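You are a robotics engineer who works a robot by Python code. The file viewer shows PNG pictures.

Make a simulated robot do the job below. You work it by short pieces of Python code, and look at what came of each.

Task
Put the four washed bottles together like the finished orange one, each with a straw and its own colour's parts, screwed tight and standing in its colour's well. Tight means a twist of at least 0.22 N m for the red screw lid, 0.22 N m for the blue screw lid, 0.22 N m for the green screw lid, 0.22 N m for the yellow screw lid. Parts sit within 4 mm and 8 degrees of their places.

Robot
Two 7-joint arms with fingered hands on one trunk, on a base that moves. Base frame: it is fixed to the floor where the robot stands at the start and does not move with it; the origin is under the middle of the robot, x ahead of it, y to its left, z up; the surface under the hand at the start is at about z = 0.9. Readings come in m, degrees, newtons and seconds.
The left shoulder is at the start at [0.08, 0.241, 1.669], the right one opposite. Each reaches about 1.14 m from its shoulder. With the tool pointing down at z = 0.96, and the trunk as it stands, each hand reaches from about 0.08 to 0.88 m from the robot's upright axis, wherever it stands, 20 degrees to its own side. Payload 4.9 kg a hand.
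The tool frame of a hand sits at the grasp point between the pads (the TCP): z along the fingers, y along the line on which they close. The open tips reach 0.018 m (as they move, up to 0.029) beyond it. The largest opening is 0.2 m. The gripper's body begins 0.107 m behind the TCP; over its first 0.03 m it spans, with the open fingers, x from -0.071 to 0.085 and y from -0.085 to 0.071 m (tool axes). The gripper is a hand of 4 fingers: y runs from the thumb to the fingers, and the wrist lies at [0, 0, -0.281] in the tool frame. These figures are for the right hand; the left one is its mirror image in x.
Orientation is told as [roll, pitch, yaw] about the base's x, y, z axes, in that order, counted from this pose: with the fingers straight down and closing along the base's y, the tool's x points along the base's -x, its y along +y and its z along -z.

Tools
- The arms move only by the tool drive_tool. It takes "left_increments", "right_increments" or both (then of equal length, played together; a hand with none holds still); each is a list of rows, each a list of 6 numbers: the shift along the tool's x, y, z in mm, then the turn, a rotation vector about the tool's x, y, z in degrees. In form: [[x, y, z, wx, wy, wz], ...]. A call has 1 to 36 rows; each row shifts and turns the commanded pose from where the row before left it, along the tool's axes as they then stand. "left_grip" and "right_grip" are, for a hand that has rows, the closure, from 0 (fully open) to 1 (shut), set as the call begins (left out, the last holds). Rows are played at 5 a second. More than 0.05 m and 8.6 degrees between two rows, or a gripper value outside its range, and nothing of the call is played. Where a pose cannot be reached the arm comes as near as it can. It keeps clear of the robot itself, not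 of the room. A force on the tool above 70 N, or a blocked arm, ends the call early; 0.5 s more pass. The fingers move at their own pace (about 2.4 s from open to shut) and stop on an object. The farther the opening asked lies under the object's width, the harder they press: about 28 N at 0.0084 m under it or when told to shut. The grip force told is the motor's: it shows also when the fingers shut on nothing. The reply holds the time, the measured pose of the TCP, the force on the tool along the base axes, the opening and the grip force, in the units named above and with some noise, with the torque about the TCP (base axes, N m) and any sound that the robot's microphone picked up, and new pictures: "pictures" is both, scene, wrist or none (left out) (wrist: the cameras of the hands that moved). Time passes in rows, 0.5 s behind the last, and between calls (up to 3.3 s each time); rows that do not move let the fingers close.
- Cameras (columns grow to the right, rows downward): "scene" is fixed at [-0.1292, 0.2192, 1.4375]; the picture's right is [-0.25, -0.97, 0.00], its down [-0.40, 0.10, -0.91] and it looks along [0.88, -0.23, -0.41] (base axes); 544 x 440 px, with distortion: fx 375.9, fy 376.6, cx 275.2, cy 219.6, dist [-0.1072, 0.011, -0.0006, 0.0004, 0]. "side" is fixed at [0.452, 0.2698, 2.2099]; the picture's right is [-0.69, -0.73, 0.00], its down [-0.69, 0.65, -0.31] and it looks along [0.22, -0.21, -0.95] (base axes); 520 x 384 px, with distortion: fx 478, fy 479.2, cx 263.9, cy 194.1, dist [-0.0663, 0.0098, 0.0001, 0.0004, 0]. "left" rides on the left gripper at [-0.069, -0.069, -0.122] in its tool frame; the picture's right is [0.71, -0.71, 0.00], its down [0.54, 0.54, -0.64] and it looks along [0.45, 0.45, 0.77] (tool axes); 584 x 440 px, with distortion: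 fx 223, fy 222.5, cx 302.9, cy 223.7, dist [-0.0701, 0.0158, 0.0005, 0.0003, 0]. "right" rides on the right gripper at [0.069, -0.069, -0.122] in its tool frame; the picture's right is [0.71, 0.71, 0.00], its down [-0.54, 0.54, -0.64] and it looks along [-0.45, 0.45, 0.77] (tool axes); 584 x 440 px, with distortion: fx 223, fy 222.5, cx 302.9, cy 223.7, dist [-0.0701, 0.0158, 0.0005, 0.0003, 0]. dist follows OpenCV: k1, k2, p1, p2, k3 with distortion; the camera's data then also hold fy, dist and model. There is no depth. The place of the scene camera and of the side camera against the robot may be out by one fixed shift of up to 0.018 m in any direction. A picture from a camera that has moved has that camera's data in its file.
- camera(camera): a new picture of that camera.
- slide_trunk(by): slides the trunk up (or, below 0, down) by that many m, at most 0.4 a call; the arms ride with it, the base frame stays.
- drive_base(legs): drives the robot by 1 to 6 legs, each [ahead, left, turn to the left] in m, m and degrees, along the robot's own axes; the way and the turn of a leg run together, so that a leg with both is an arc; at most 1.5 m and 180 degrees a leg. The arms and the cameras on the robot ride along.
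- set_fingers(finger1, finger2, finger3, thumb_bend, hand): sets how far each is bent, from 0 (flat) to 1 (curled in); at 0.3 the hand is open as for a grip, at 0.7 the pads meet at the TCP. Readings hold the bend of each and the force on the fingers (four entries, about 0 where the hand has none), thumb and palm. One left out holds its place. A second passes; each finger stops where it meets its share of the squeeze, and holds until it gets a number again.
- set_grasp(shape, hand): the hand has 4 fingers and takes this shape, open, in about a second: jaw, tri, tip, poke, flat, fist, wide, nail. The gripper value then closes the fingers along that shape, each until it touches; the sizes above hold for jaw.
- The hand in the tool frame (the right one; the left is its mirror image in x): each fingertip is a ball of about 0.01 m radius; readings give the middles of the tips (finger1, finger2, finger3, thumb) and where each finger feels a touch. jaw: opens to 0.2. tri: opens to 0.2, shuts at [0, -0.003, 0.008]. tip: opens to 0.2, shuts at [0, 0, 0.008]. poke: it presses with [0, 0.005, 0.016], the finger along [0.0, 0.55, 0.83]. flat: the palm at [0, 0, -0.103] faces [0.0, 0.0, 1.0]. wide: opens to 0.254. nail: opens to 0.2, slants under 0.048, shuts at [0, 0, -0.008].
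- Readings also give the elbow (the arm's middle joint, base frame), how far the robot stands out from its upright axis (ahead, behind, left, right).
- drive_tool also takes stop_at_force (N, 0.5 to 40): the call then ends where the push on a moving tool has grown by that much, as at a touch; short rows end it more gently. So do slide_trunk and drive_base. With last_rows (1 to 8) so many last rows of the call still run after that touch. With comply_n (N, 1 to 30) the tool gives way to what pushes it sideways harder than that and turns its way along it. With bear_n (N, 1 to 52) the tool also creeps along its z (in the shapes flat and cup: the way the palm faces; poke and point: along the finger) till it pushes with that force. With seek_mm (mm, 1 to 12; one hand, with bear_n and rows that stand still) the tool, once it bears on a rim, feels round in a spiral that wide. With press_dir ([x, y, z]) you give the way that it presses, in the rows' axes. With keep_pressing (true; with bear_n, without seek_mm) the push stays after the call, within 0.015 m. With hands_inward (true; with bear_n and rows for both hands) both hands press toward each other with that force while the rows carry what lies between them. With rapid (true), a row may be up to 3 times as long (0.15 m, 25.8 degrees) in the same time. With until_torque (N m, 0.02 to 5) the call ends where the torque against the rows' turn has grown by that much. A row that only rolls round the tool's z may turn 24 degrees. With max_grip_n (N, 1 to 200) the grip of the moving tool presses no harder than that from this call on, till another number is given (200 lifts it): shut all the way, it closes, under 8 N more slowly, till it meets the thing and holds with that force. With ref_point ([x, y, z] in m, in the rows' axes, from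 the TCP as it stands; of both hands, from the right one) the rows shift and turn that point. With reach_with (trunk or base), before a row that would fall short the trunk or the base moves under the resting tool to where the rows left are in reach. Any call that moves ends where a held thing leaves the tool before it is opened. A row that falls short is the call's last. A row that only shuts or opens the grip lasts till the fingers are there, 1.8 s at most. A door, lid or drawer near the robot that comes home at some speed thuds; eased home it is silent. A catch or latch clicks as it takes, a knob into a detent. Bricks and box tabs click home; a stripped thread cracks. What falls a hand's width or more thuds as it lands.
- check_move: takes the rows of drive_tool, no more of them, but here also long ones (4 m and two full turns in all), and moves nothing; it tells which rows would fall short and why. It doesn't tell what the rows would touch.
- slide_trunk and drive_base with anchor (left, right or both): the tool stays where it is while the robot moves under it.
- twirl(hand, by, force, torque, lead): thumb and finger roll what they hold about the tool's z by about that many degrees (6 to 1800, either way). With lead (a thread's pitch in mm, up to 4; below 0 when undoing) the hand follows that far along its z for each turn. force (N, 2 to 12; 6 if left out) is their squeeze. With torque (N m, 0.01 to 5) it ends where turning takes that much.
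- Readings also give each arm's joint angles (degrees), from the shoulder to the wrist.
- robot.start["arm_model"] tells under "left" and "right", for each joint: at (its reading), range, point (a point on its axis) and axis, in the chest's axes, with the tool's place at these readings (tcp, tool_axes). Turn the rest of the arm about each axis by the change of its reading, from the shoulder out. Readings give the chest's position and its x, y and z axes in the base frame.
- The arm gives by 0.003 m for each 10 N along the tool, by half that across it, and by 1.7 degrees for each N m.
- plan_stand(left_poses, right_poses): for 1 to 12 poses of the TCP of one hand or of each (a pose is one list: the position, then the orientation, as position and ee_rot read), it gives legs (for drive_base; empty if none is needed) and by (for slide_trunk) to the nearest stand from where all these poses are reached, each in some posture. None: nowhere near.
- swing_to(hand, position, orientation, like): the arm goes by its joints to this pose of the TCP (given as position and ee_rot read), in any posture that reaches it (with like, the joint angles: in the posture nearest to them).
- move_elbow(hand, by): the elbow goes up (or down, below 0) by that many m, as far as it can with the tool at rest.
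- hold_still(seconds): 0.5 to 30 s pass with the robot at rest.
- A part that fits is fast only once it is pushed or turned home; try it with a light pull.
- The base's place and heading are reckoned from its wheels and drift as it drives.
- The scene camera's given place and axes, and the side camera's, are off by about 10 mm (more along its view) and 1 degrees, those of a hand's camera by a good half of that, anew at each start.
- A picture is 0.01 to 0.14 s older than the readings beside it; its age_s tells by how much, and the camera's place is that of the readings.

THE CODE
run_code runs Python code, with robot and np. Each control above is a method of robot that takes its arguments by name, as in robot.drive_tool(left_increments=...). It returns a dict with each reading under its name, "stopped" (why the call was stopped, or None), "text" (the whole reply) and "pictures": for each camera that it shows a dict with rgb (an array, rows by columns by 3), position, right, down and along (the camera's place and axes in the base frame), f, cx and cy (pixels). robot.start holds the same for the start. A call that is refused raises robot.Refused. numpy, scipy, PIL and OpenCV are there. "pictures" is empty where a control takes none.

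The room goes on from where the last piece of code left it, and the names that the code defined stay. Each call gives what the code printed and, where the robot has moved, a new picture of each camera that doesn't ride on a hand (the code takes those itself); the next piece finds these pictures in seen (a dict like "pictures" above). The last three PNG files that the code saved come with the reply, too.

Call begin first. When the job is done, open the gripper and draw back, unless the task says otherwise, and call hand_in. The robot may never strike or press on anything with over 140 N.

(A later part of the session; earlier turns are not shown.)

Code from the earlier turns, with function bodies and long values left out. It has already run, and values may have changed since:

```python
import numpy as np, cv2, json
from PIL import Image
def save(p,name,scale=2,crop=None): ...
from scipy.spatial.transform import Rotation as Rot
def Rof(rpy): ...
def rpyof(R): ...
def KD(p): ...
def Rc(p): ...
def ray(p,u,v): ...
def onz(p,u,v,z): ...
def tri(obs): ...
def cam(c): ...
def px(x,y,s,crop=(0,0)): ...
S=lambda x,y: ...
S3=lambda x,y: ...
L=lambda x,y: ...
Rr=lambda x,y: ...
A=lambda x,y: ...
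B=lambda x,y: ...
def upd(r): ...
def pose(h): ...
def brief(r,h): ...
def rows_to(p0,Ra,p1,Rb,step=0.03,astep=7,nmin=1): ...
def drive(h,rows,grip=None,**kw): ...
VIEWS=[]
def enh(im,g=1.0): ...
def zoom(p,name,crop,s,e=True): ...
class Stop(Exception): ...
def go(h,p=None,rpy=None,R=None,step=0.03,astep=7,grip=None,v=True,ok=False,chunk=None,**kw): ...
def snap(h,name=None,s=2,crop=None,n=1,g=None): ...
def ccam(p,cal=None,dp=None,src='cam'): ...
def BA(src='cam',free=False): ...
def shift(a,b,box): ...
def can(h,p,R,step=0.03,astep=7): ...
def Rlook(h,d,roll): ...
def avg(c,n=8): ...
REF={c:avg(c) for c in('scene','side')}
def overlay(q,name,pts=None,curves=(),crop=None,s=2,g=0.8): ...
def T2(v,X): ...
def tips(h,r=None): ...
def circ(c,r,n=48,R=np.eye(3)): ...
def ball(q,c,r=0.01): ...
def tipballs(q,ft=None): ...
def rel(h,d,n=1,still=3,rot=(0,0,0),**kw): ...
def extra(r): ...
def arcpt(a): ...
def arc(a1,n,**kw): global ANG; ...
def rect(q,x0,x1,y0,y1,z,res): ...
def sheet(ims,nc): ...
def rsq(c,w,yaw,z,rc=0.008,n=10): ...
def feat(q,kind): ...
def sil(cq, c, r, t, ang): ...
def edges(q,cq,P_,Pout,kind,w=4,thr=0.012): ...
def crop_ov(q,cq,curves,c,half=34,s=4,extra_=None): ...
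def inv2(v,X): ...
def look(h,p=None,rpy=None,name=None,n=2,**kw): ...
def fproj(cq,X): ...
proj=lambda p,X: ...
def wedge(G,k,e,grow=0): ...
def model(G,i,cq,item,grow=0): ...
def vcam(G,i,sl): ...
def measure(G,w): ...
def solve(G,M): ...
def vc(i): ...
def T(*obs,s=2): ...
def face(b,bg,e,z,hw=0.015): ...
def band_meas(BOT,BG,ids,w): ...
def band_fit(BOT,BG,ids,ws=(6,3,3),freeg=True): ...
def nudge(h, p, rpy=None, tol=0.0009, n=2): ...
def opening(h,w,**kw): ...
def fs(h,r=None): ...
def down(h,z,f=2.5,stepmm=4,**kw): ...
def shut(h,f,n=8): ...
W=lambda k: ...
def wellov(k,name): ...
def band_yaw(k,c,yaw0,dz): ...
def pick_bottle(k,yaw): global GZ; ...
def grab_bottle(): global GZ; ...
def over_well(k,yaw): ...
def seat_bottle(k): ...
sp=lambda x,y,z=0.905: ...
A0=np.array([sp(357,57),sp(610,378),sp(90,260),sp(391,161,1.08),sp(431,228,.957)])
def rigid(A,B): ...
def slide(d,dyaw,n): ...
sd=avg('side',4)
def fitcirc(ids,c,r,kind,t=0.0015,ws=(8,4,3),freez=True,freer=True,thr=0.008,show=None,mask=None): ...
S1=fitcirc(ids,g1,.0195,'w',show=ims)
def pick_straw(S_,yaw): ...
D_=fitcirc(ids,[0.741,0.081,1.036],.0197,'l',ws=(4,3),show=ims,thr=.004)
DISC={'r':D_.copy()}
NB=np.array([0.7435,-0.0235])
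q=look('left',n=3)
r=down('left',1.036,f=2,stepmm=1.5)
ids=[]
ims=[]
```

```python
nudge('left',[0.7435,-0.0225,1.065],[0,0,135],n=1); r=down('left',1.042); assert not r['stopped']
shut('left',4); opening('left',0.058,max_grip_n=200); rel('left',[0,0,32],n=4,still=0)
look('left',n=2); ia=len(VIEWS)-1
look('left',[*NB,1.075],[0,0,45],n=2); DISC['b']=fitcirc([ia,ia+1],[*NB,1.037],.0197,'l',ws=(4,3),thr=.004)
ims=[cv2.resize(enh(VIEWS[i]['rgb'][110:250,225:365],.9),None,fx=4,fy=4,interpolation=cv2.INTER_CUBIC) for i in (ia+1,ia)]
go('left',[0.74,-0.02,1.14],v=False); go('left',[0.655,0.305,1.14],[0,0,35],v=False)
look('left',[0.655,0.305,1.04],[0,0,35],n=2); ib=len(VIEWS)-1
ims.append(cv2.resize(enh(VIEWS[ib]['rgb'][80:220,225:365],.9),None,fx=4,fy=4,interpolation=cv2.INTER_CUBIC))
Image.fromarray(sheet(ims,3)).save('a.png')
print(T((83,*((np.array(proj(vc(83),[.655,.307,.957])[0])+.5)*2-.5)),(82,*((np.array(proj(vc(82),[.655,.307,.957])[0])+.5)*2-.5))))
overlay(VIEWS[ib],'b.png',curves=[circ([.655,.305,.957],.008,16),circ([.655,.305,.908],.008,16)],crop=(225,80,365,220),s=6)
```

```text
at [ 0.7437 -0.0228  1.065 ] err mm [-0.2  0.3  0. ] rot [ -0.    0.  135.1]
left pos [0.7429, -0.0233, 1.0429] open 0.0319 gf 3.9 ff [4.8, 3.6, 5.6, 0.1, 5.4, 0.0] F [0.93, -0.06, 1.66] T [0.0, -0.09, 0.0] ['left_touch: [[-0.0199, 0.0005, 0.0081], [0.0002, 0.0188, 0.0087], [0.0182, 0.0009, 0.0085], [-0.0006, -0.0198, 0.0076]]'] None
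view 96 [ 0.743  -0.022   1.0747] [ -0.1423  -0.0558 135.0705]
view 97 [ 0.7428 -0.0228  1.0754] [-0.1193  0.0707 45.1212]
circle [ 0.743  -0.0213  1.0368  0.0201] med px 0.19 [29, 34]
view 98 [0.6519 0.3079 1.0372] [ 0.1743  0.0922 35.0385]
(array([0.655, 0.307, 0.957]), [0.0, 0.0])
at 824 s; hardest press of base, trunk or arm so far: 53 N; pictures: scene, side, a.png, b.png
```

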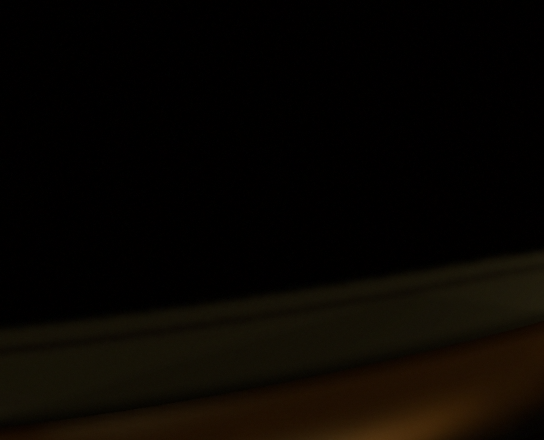

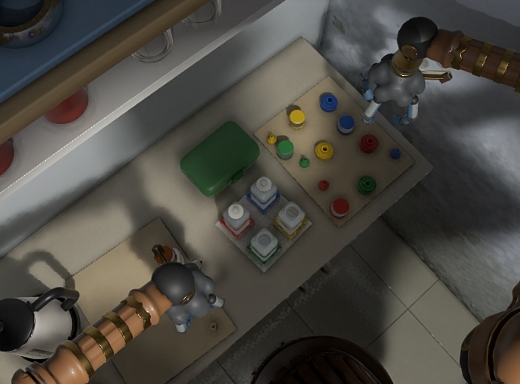

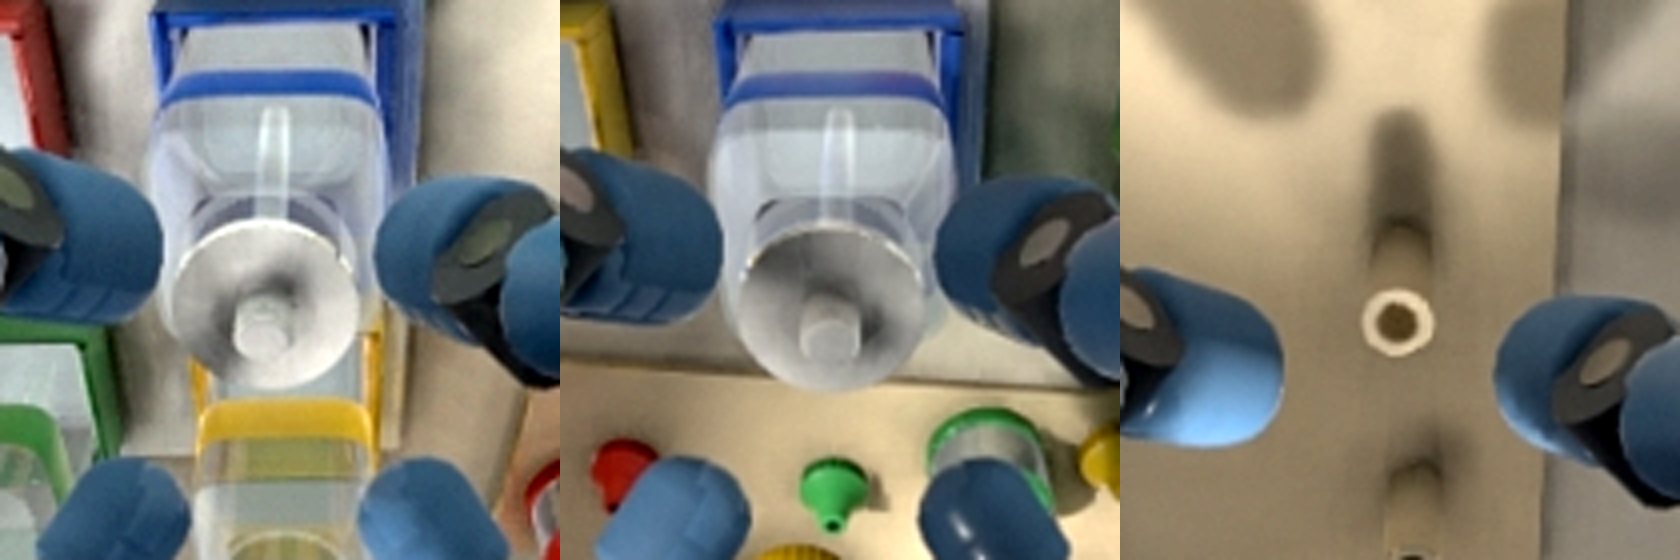

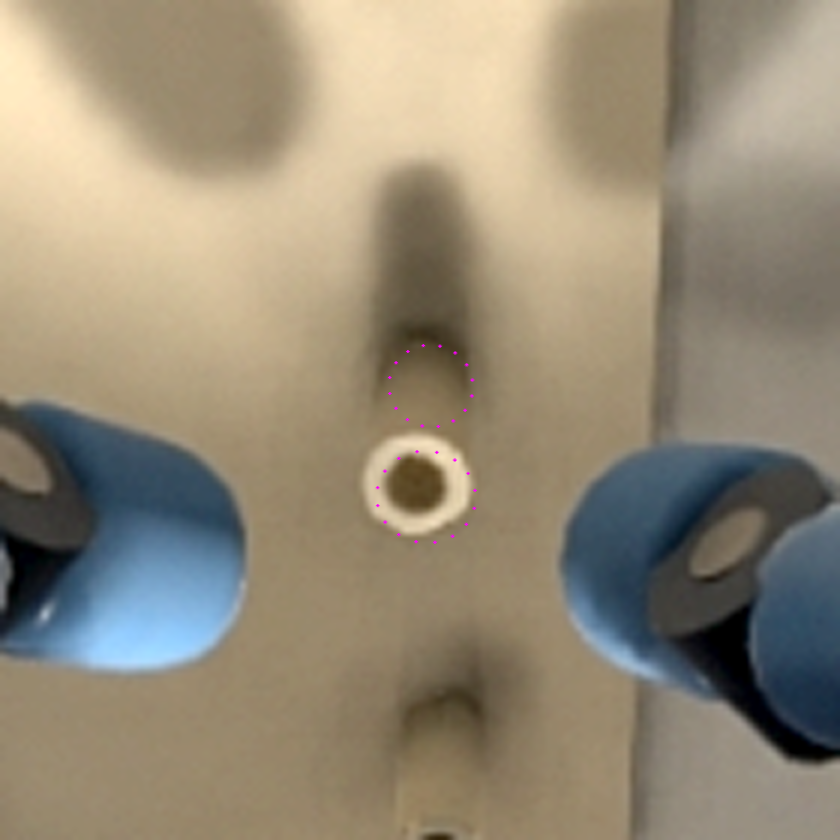

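```python
go('left',[0.6565,0.3063,1.13],v=False); go('left',[0.6565,0.3063,1.13],[0,0,125],v=False)
opening('left',0.04,max_grip_n=200)
go('left',[0.6565,0.3063,1.01],v=False); nudge('left',[0.6565,0.3063,1.0],[0,0,125],n=1)
r=down('left',0.943,f=3); assert not r['stopped']
shut('left',20)
t,R=pose('left'); rows=rows_to(t,R,t+np.array([-0.0262,-0.0687,0])*0.6,Rot.from_euler('z',1.8,degrees=True).as_matrix()@R,nmin=16)
r=drive('left',rows,stop_at_force=20); fs('left')
def cmp():
    global sd
    sd=avg('side',4)
    Image.fromarray(np.hstack([cv2.resize(enh(p['rgb'][190:384,60:280]),None,fx=3,fy=3,interpolation=cv2.INTER_CUBIC) for p in (REF['side'],sd)])).save('b.png')
cmp()
```

```text
at [0.657  0.3054 0.9992] err mm [-0.5  0.9  0.8] rot [ -0.3   0.1 125.2]
left pos [0.6586, 0.3051, 0.9424] open 0.0116 gf 14.2 ff [14.8, 15.7, 11.3, 0.1, 11.5, 0.0] F [0.65, -1.87, 0.27] T [-0.03, 0.03, -0.05] ['left_touch: [[-0.0112, 0.001, 0.0077], [-0.0028, 0.01, 0.0089], [0.0072, 0.0005, 0.0078], [-0.0019, -0.0083, 0.0083]]'] None
left pos [0.6413, 0.2642, 0.943] open 0.0117 gf 19.8 ff [23.1, 20.5, 13.1, 0.0, 15.4, 0.1] F [1.5, 0.7, 0.4] T [0.03, 0.01, 0.0] ['left_touch: [[-0.0125, 0.0004, 0.0083], [-0.0018, 0.0094, 0.0088], [0.0054, 0.0009, 0.0067], [-0.002, -0.0068, 0.0071]]'] None
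at 845 s; hardest press of base, trunk or arm so far: 53 N; pictures: scene, side, b.png
```

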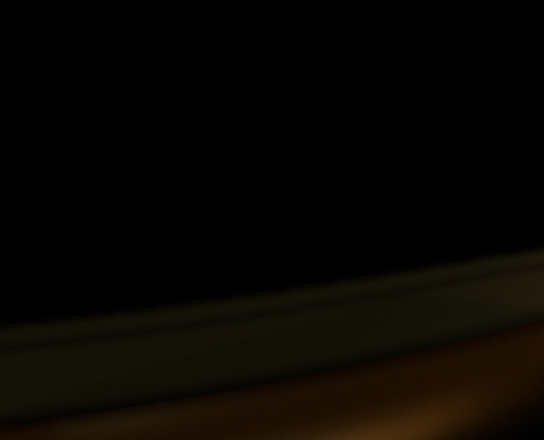

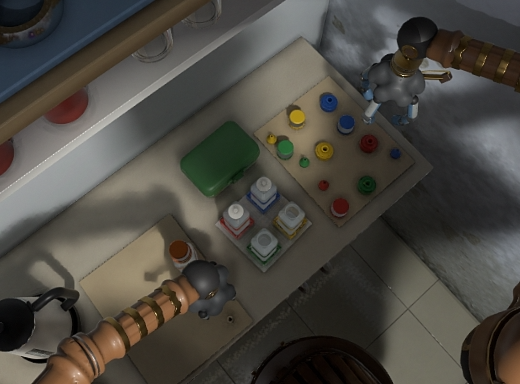

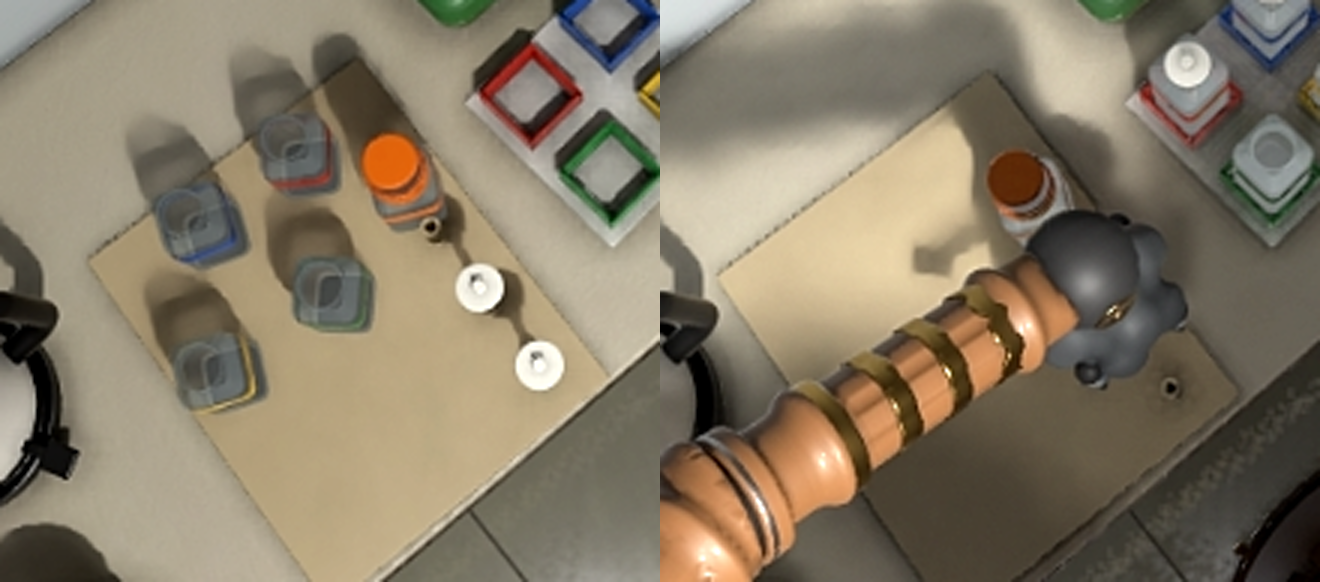

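```python
A1=np.array([sp(328,71),sp(578,393),sp(58,273),sp(355,177,1.08)]); d=(A0[:4]-A1).mean(0); print(A0[:4]-A1)
r=rel('left',[d[0]*1000,d[1]*1000,0],n=12,still=0,stop_at_force=20); fs('left')
opening('left',0.04,max_grip_n=200); r=rel('left',[0,0,180],n=18,still=0,stop_at_force=4); fs('left'); assert not r['stopped']
go('left',[0.60,0.50,1.17],[0,0,110],v=False)
cmp()
```

```text
[[-0.0085 -0.029 ]
 [-0.0101 -0.0295]
 [-0.0109 -0.029 ]
 [-0.01   -0.0296]]
left pos [0.6329, 0.2361, 0.9422] open 0.0127 gf 20.2 ff [25.1, 22.7, 11.5, 0.1, 13.5, 0.1] F [0.8, 2.0, -0.3] T [-0.03, 0.03, 0.01] ['left_touch: [[-0.012, 0.0006, 0.0081], [-0.0025, 0.0097, 0.009], [0.0065, 0.0002, 0.0071], [-0.0015, -0.0071, 0.008]]'] None
left pos [0.6317, 0.2353, 1.1218] open 0.0403 gf 0.0 ff [0.0, 0.0, 0.0, 0.0, 0.1, 0.0] F [-0.2, -0.6, -0.9] T [0.0, -0.05, 0.01] [] None
at 860 s; hardest press of base, trunk or arm so far: 53 N; pictures: scene, side, b.png
```

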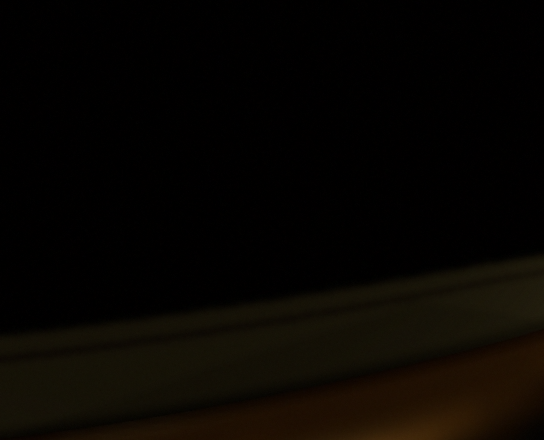

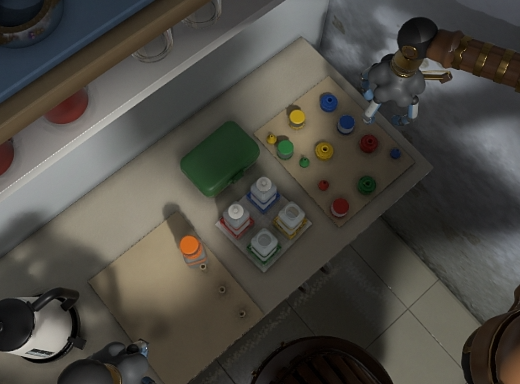

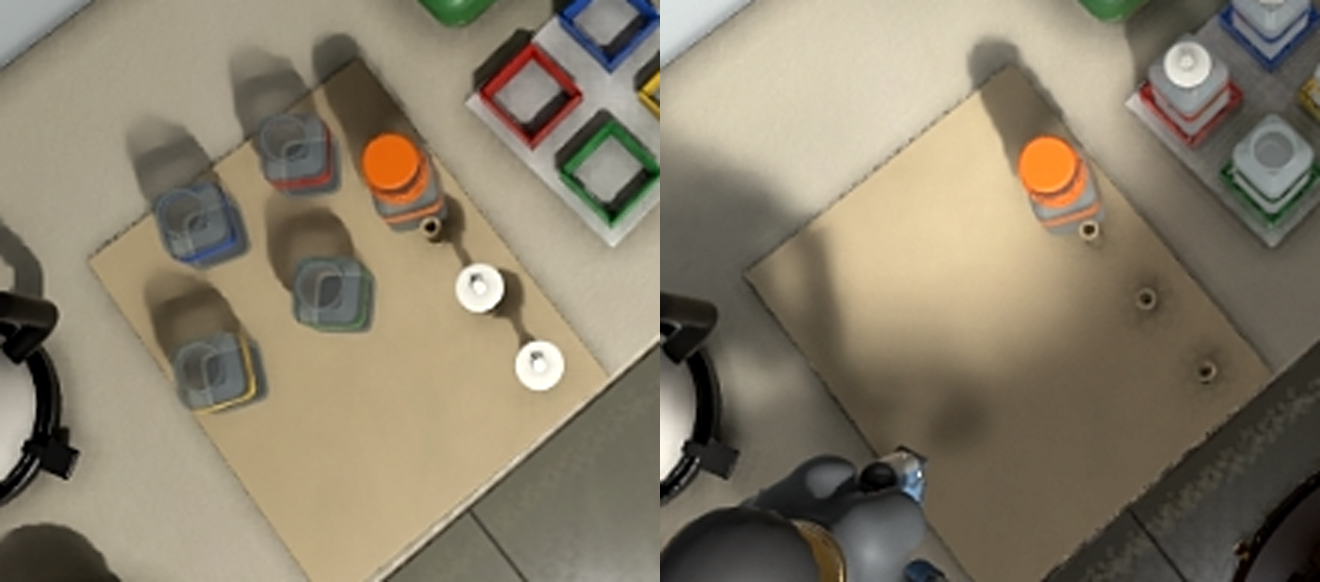

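```python
import inspect
print(pose('left'), pose('right'))
q=cam('side'); zoom(q,'a.png',(100,30,420,330),3)
```

```text
(array([0.6006, 0.4992, 1.1695]), array([[ 0.3387, -0.9409,  0.0016],
       [-0.9409, -0.3387,  0.0006],
       [ 0.    , -0.0017, -1.    ]])) (array([ 0.6612, -0.3604,  1.1421]), array([[-1.    , -0.0035, -0.0017],
       [-0.0035,  1.    , -0.    ],
       [ 0.0017,  0.    , -1.    ]]))
at 860 s; hardest press of base, trunk or arm so far: 53 N; pictures: a.png
```

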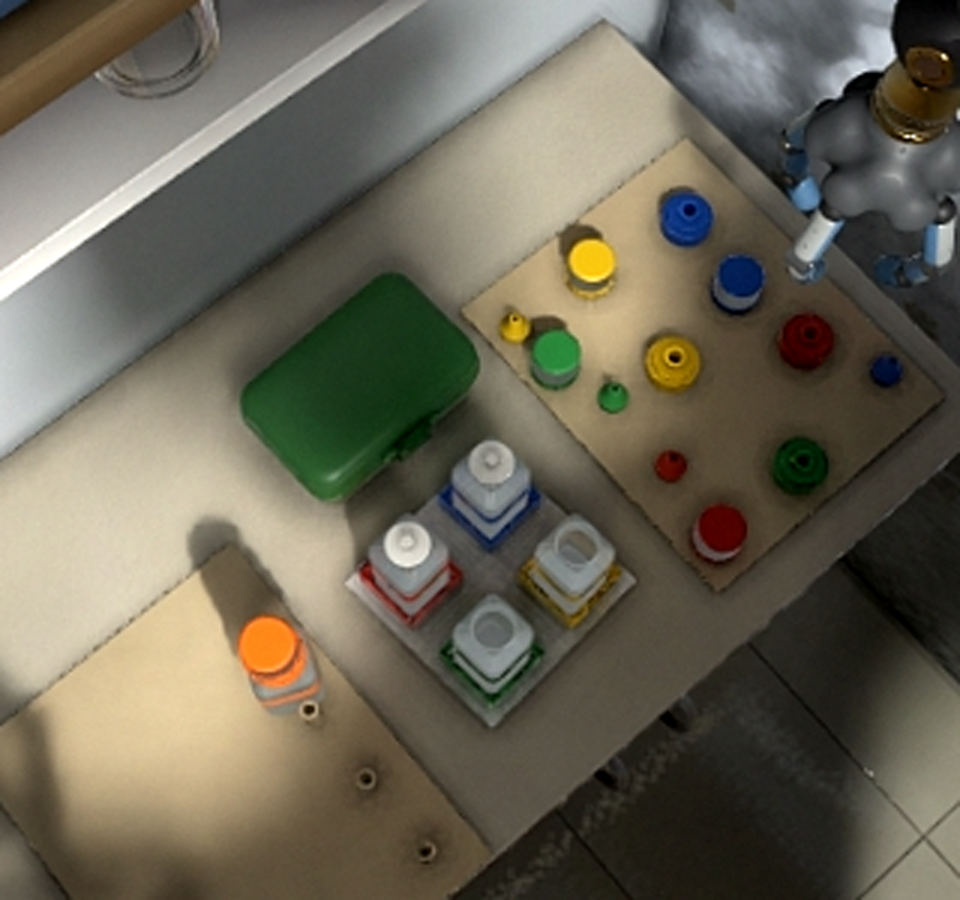

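```python
P=robot.start['pictures']; print(P.keys())
zoom(P['scene'],'a.png',(0,0,544,440),2.4)
zoom(P['side'],'b.png',(0,0,520,384),2.4)
q=cam('side'); zoom(q,'c.png',(0,0,520,384),2.4)
print(robot.start['text'][:3000])
```

```text
dict_keys(['scene', 'right', 'left', 'side'])
clock: 0.0
left_position: [0.6534, 0.1792, 1.212]
left_ee_rot: [-0.1, 0.1, 0.0]
left_ft_force: [-0.5, -0.3, -0.4]
left_wrist_torque: [-0.02, -0.01, -0.01]
left_opening: 0.2
left_grip_force: 0.0
left_shape: jaw
left_bend: [0.3, 0.3, 0.3, 0.3]
left_finger forces: [0.0, 0.0, 0.0, 0.0, 0.0, 0.0]
left_fingertips: [[-0.1095, 0.0003, 0.0083], [-0.0001, 0.1098, 0.0085], [0.1101, -0.0002, 0.0078], [0.0002, -0.1104, 0.0084]]
left_joint angles: [46.2, 65.8, -92.0, 103.7, -114.2, 93.7, -32.8]
left_elbow: [0.3899, 0.5046, 1.4845]
right_position: [0.6224, -0.2693, 1.2091]
right_ee_rot: [0.1, 0.0, 0.0]
right_ft_force: [-0.1, -0.5, 0.5]
right_wrist_torque: [-0.02, 0.01, -0.02]
right_opening: 0.2
right_grip_force: 0.0
right_shape: jaw
right_bend: [0.3, 0.3, 0.3, 0.3]
right_finger forces: [0.0, 0.0, 0.0, 0.0, 0.0, 0.0]
right_fingertips: [[0.1094, 0.0005, 0.0081], [0.0001, 0.1083, 0.0078], [-0.109, 0.0004, 0.0081], [0.0, -0.1092, 0.0086]]
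right_joint angles: [55.2, 41.0, -72.8, 109.4, 44.0, -115.6, -54.8]
right_elbow: [0.2835, -0.4681, 1.3388]
trunk travel left (down, up): [-0.687, 0.153]
robot x, y, heading: [0.0023, 0.0019, 0.1]
stands out: [0.775, 0.3, 0.593, 0.557]
chest position: [0.0077, 0.0001, 1.6693]
chest axes: [[1.0, 0.0, -0.0045], [0.0, 1.0, 0.0001], [0.0045, -0.0001, 1.0]]
at 860 s; hardest press of base, trunk or arm so far: 53 N; pictures: a.png, b.png, c.png
```

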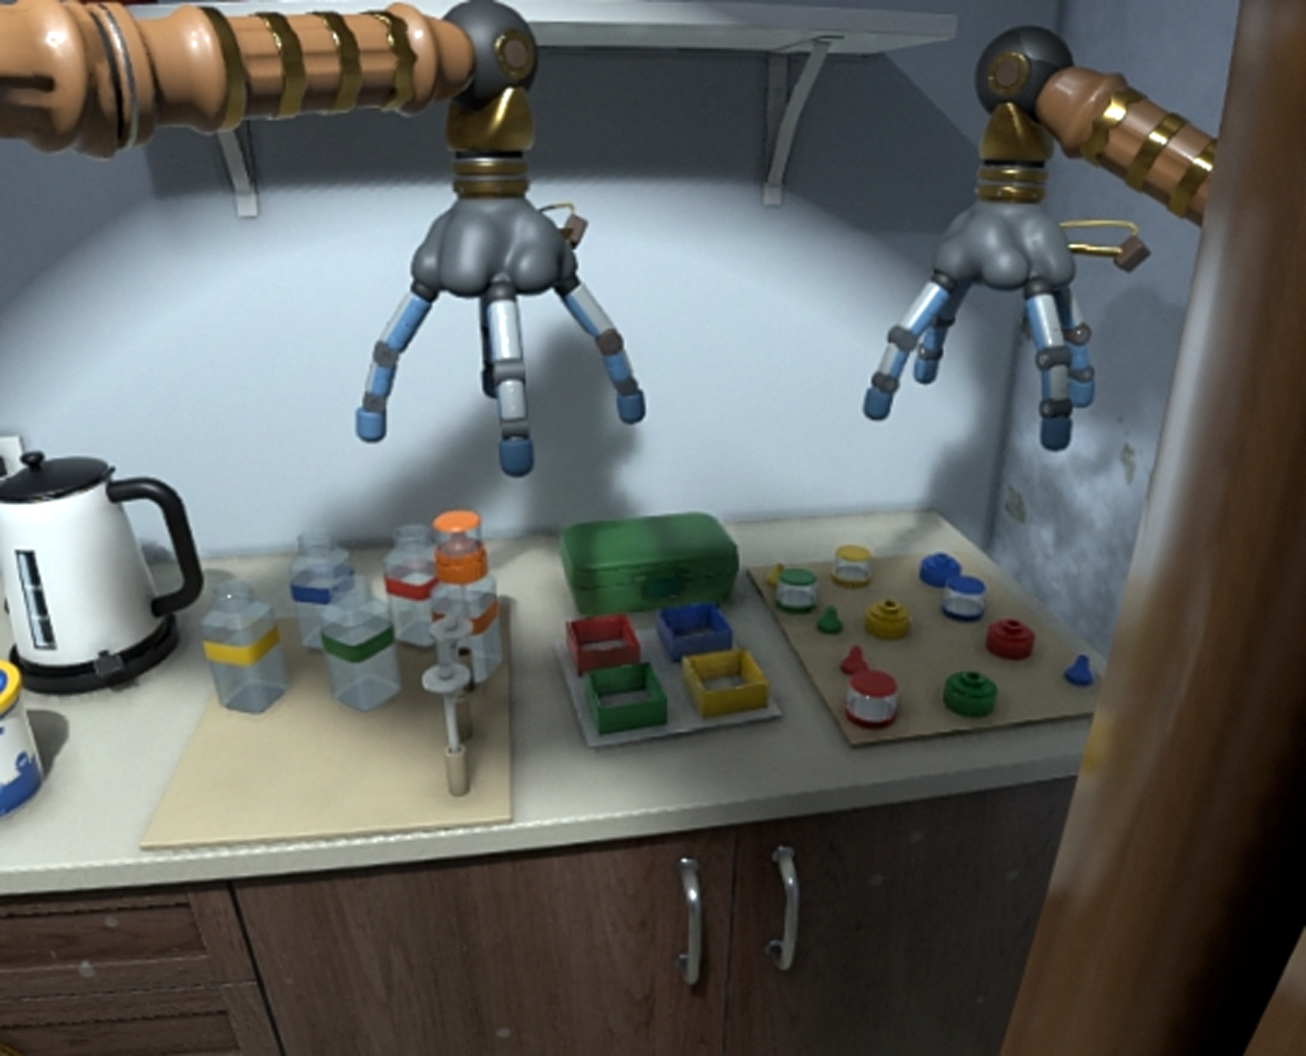

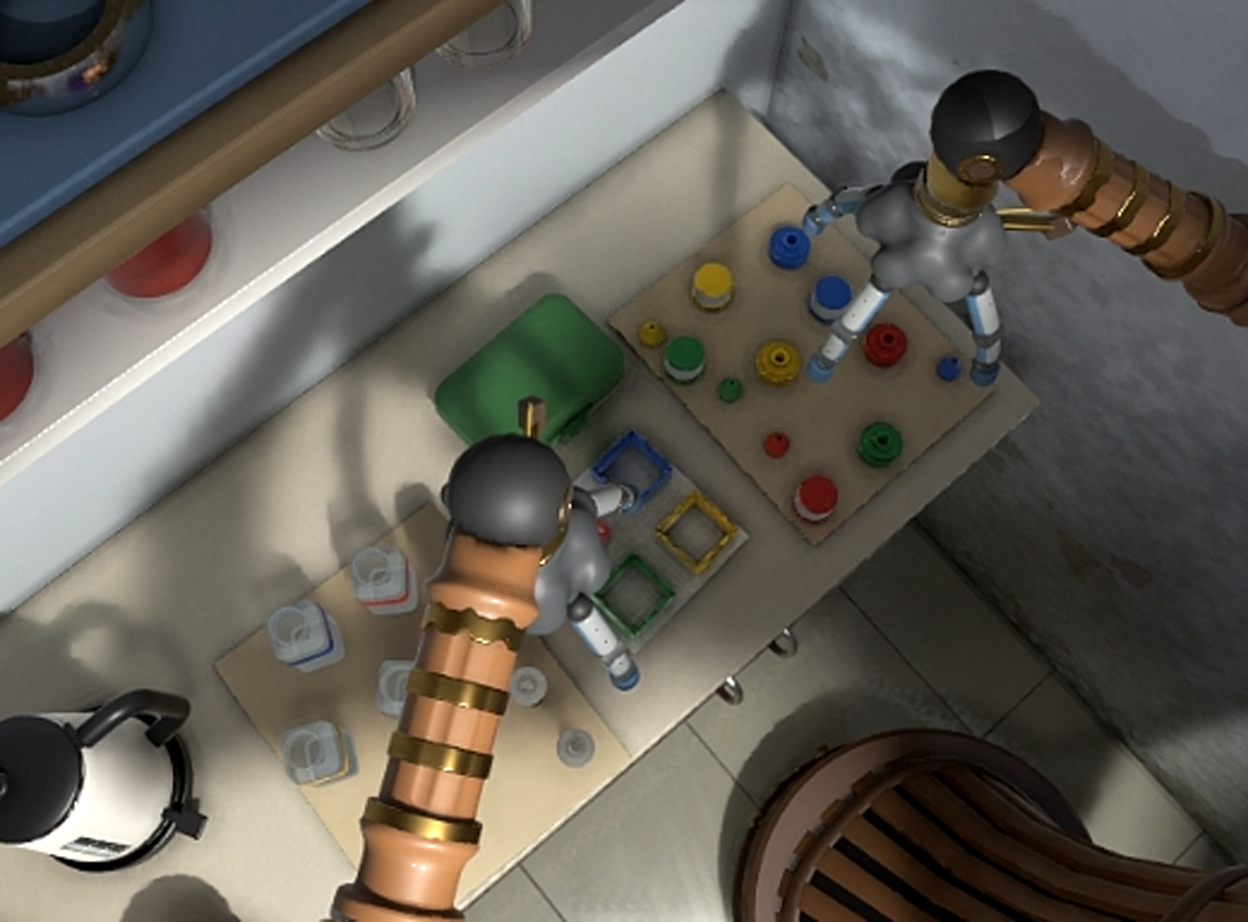

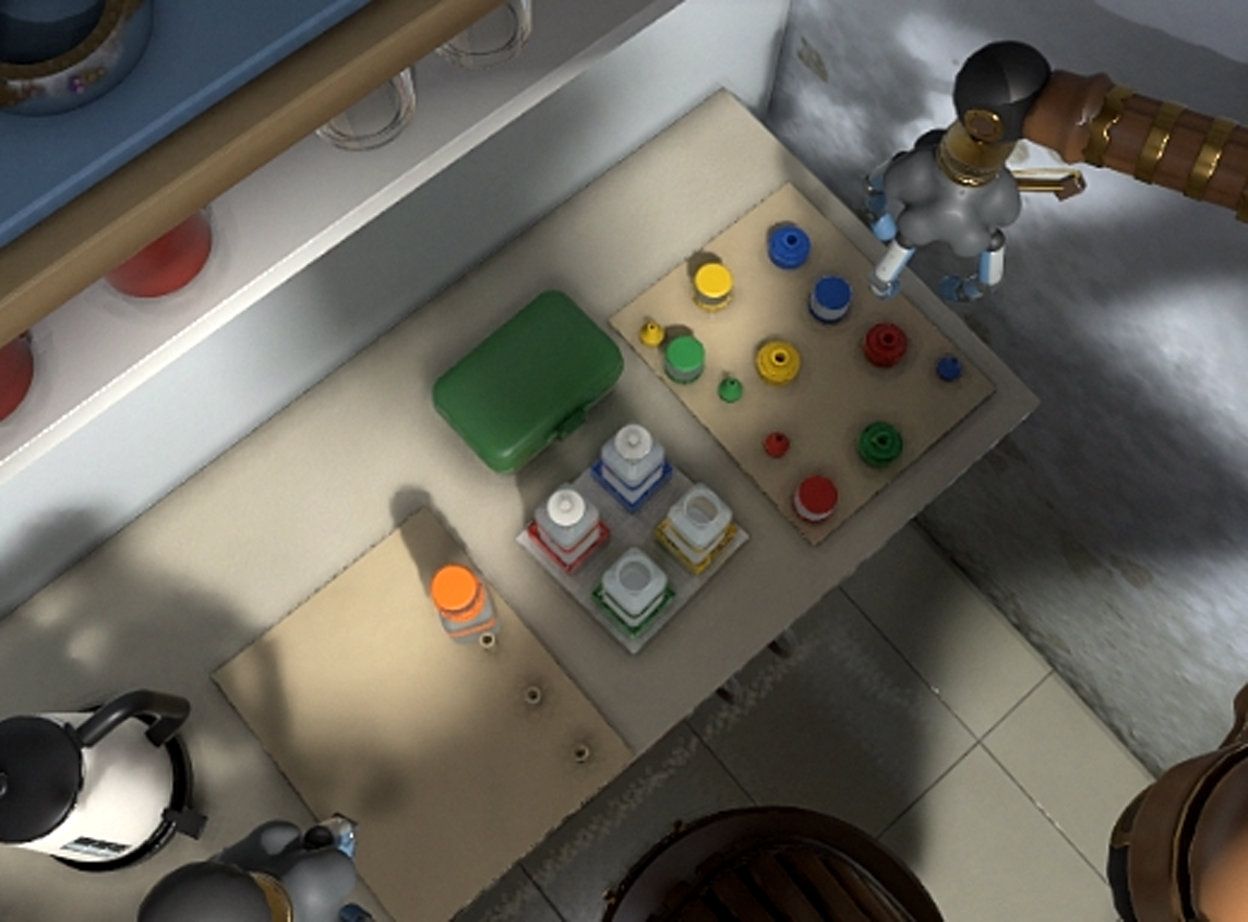

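```python
zoom(P['scene'],'a.png',(150,200,240,345),7)
zoom(P['left'],'b.png',(0,0,584,440),2.2)
zoom(P['right'],'c.png',(0,0,584,440),2.2)
```

```text
at 860 s; hardest press of base, trunk or arm so far: 53 N; pictures: a.png, b.png, c.png
```

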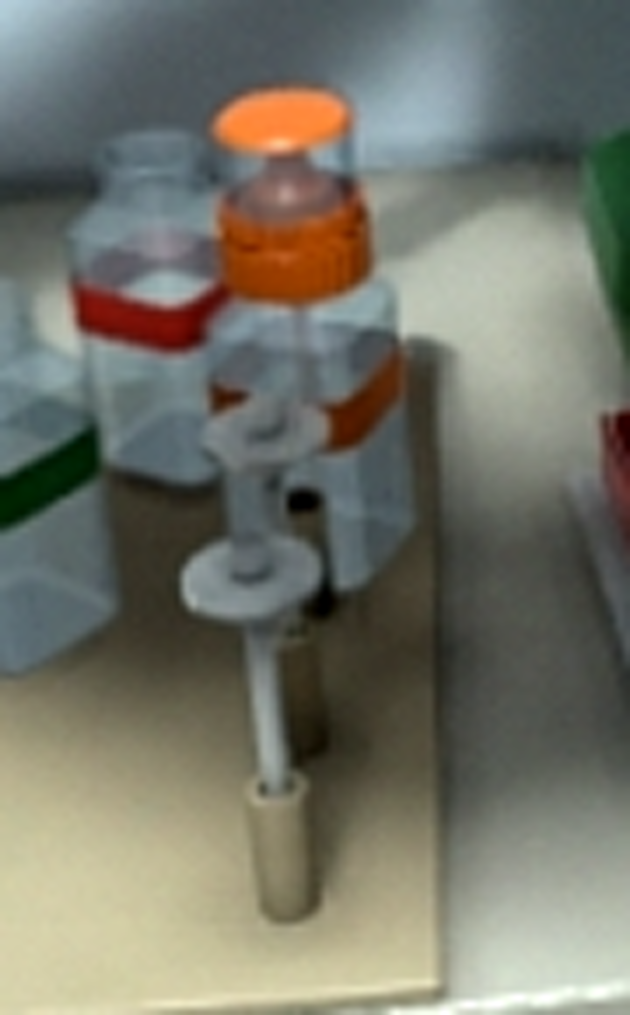

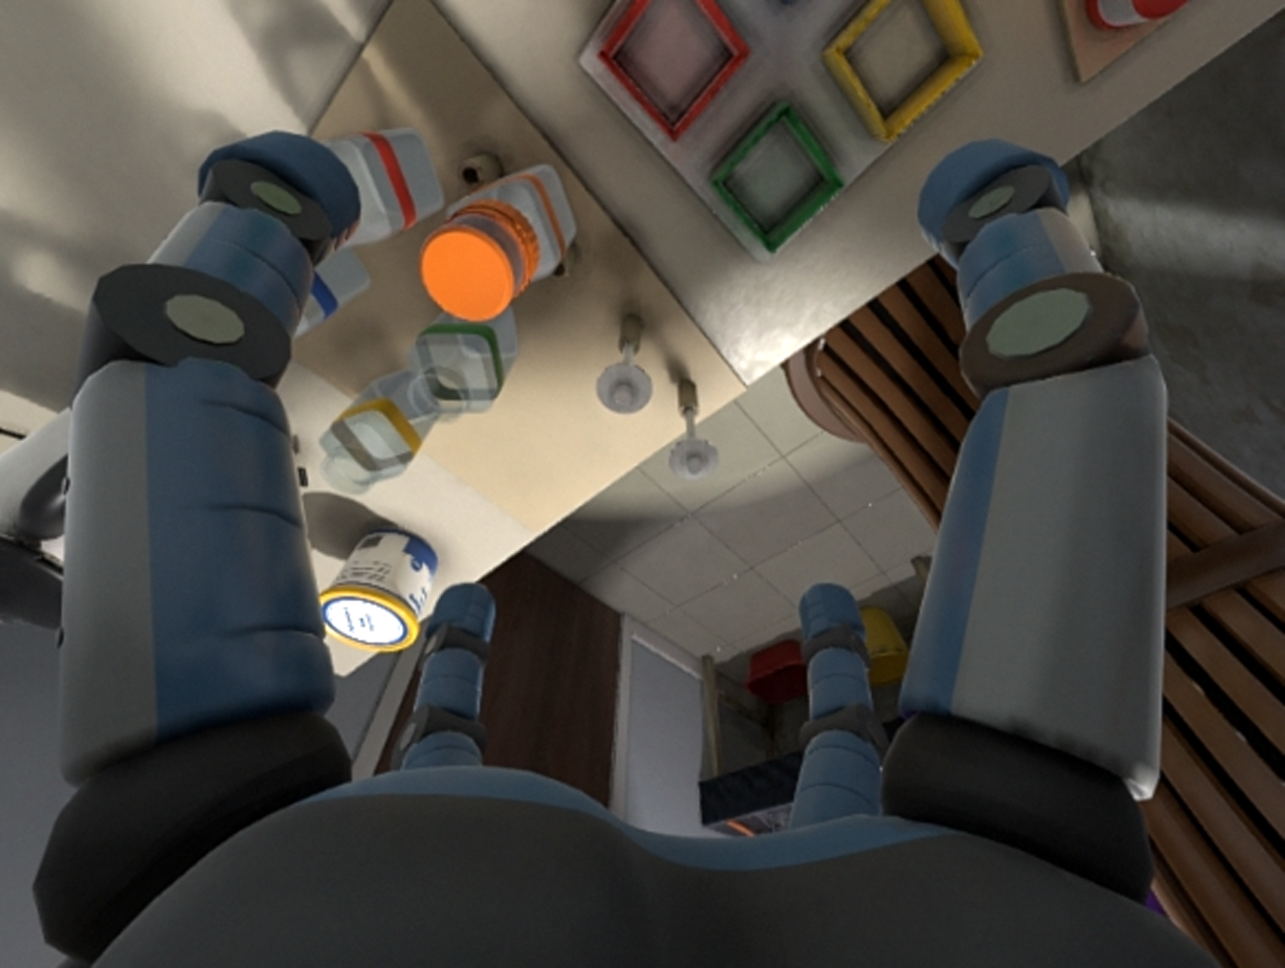

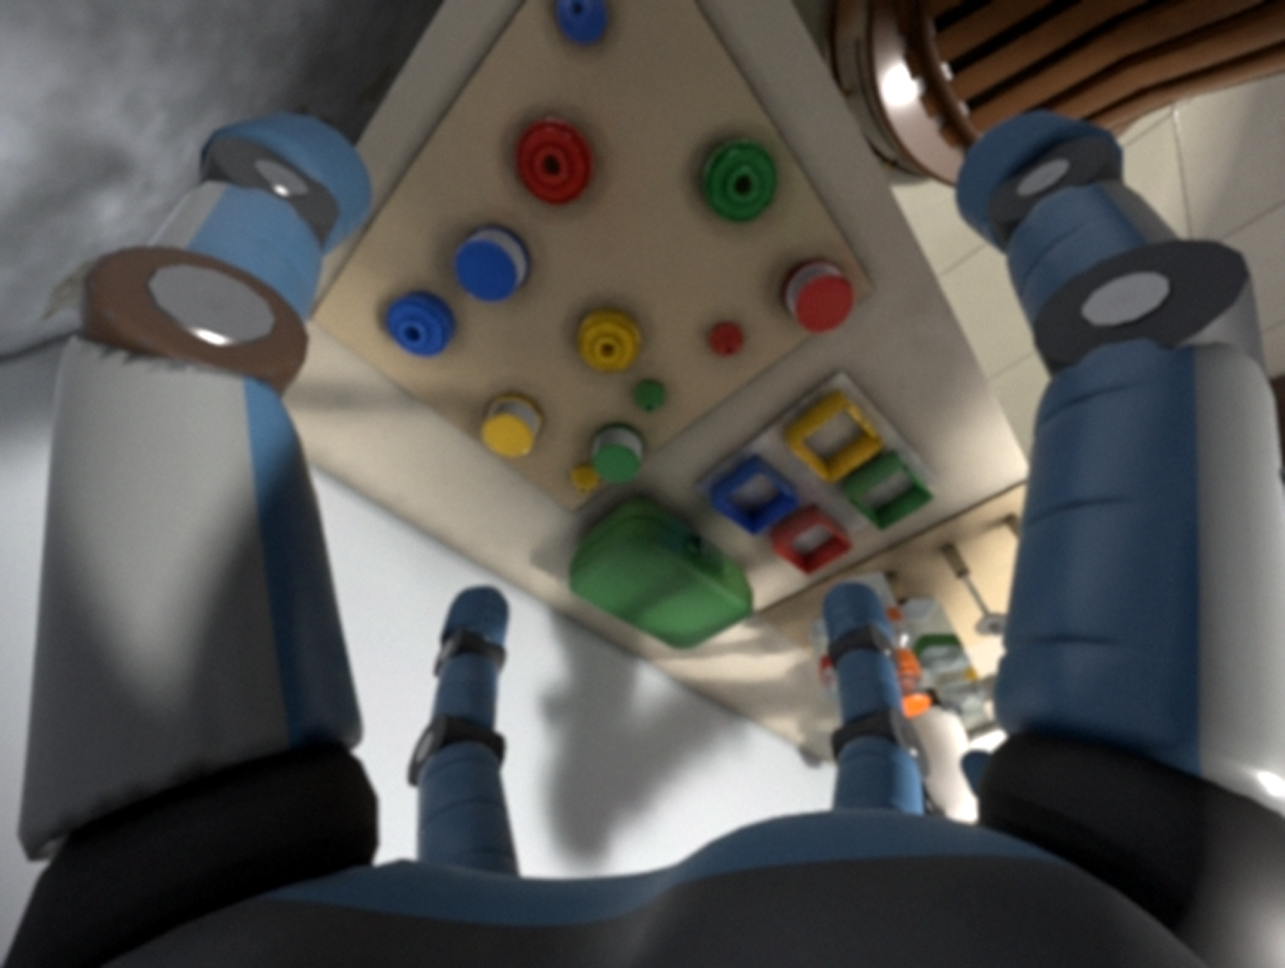

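```python
def sheet2(ids,name,s=1.3,cols=2,gam=0.6):
    ims=[]
    for i in ids:
        im=(255*(np.asarray(VIEWS[i]['rgb'],float)/255)**gam).clip(0,255).astype(np.uint8)
        im=cv2.resize(im,None,fx=s,fy=s,interpolation=cv2.INTER_CUBIC); cv2.putText(im,str(i),(5,25),0,0.8,(255,255,0),2); ims.append(im)
    while len(ims)%cols: ims.append(np.zeros_like(ims[0]))
    Image.fromarray(np.vstack([np.hstack(ims[k:k+cols]) for k in range(0,len(ims),cols)])).save(name)
sheet2([7,8,9,13],'a.png'); sheet2([14,15,34,16],'b.png'); sheet2([17,18,19,33],'c.png')
```

```text
at 860 s; hardest press of base, trunk or arm so far: 53 N; pictures: a.png, b.png, c.png
```

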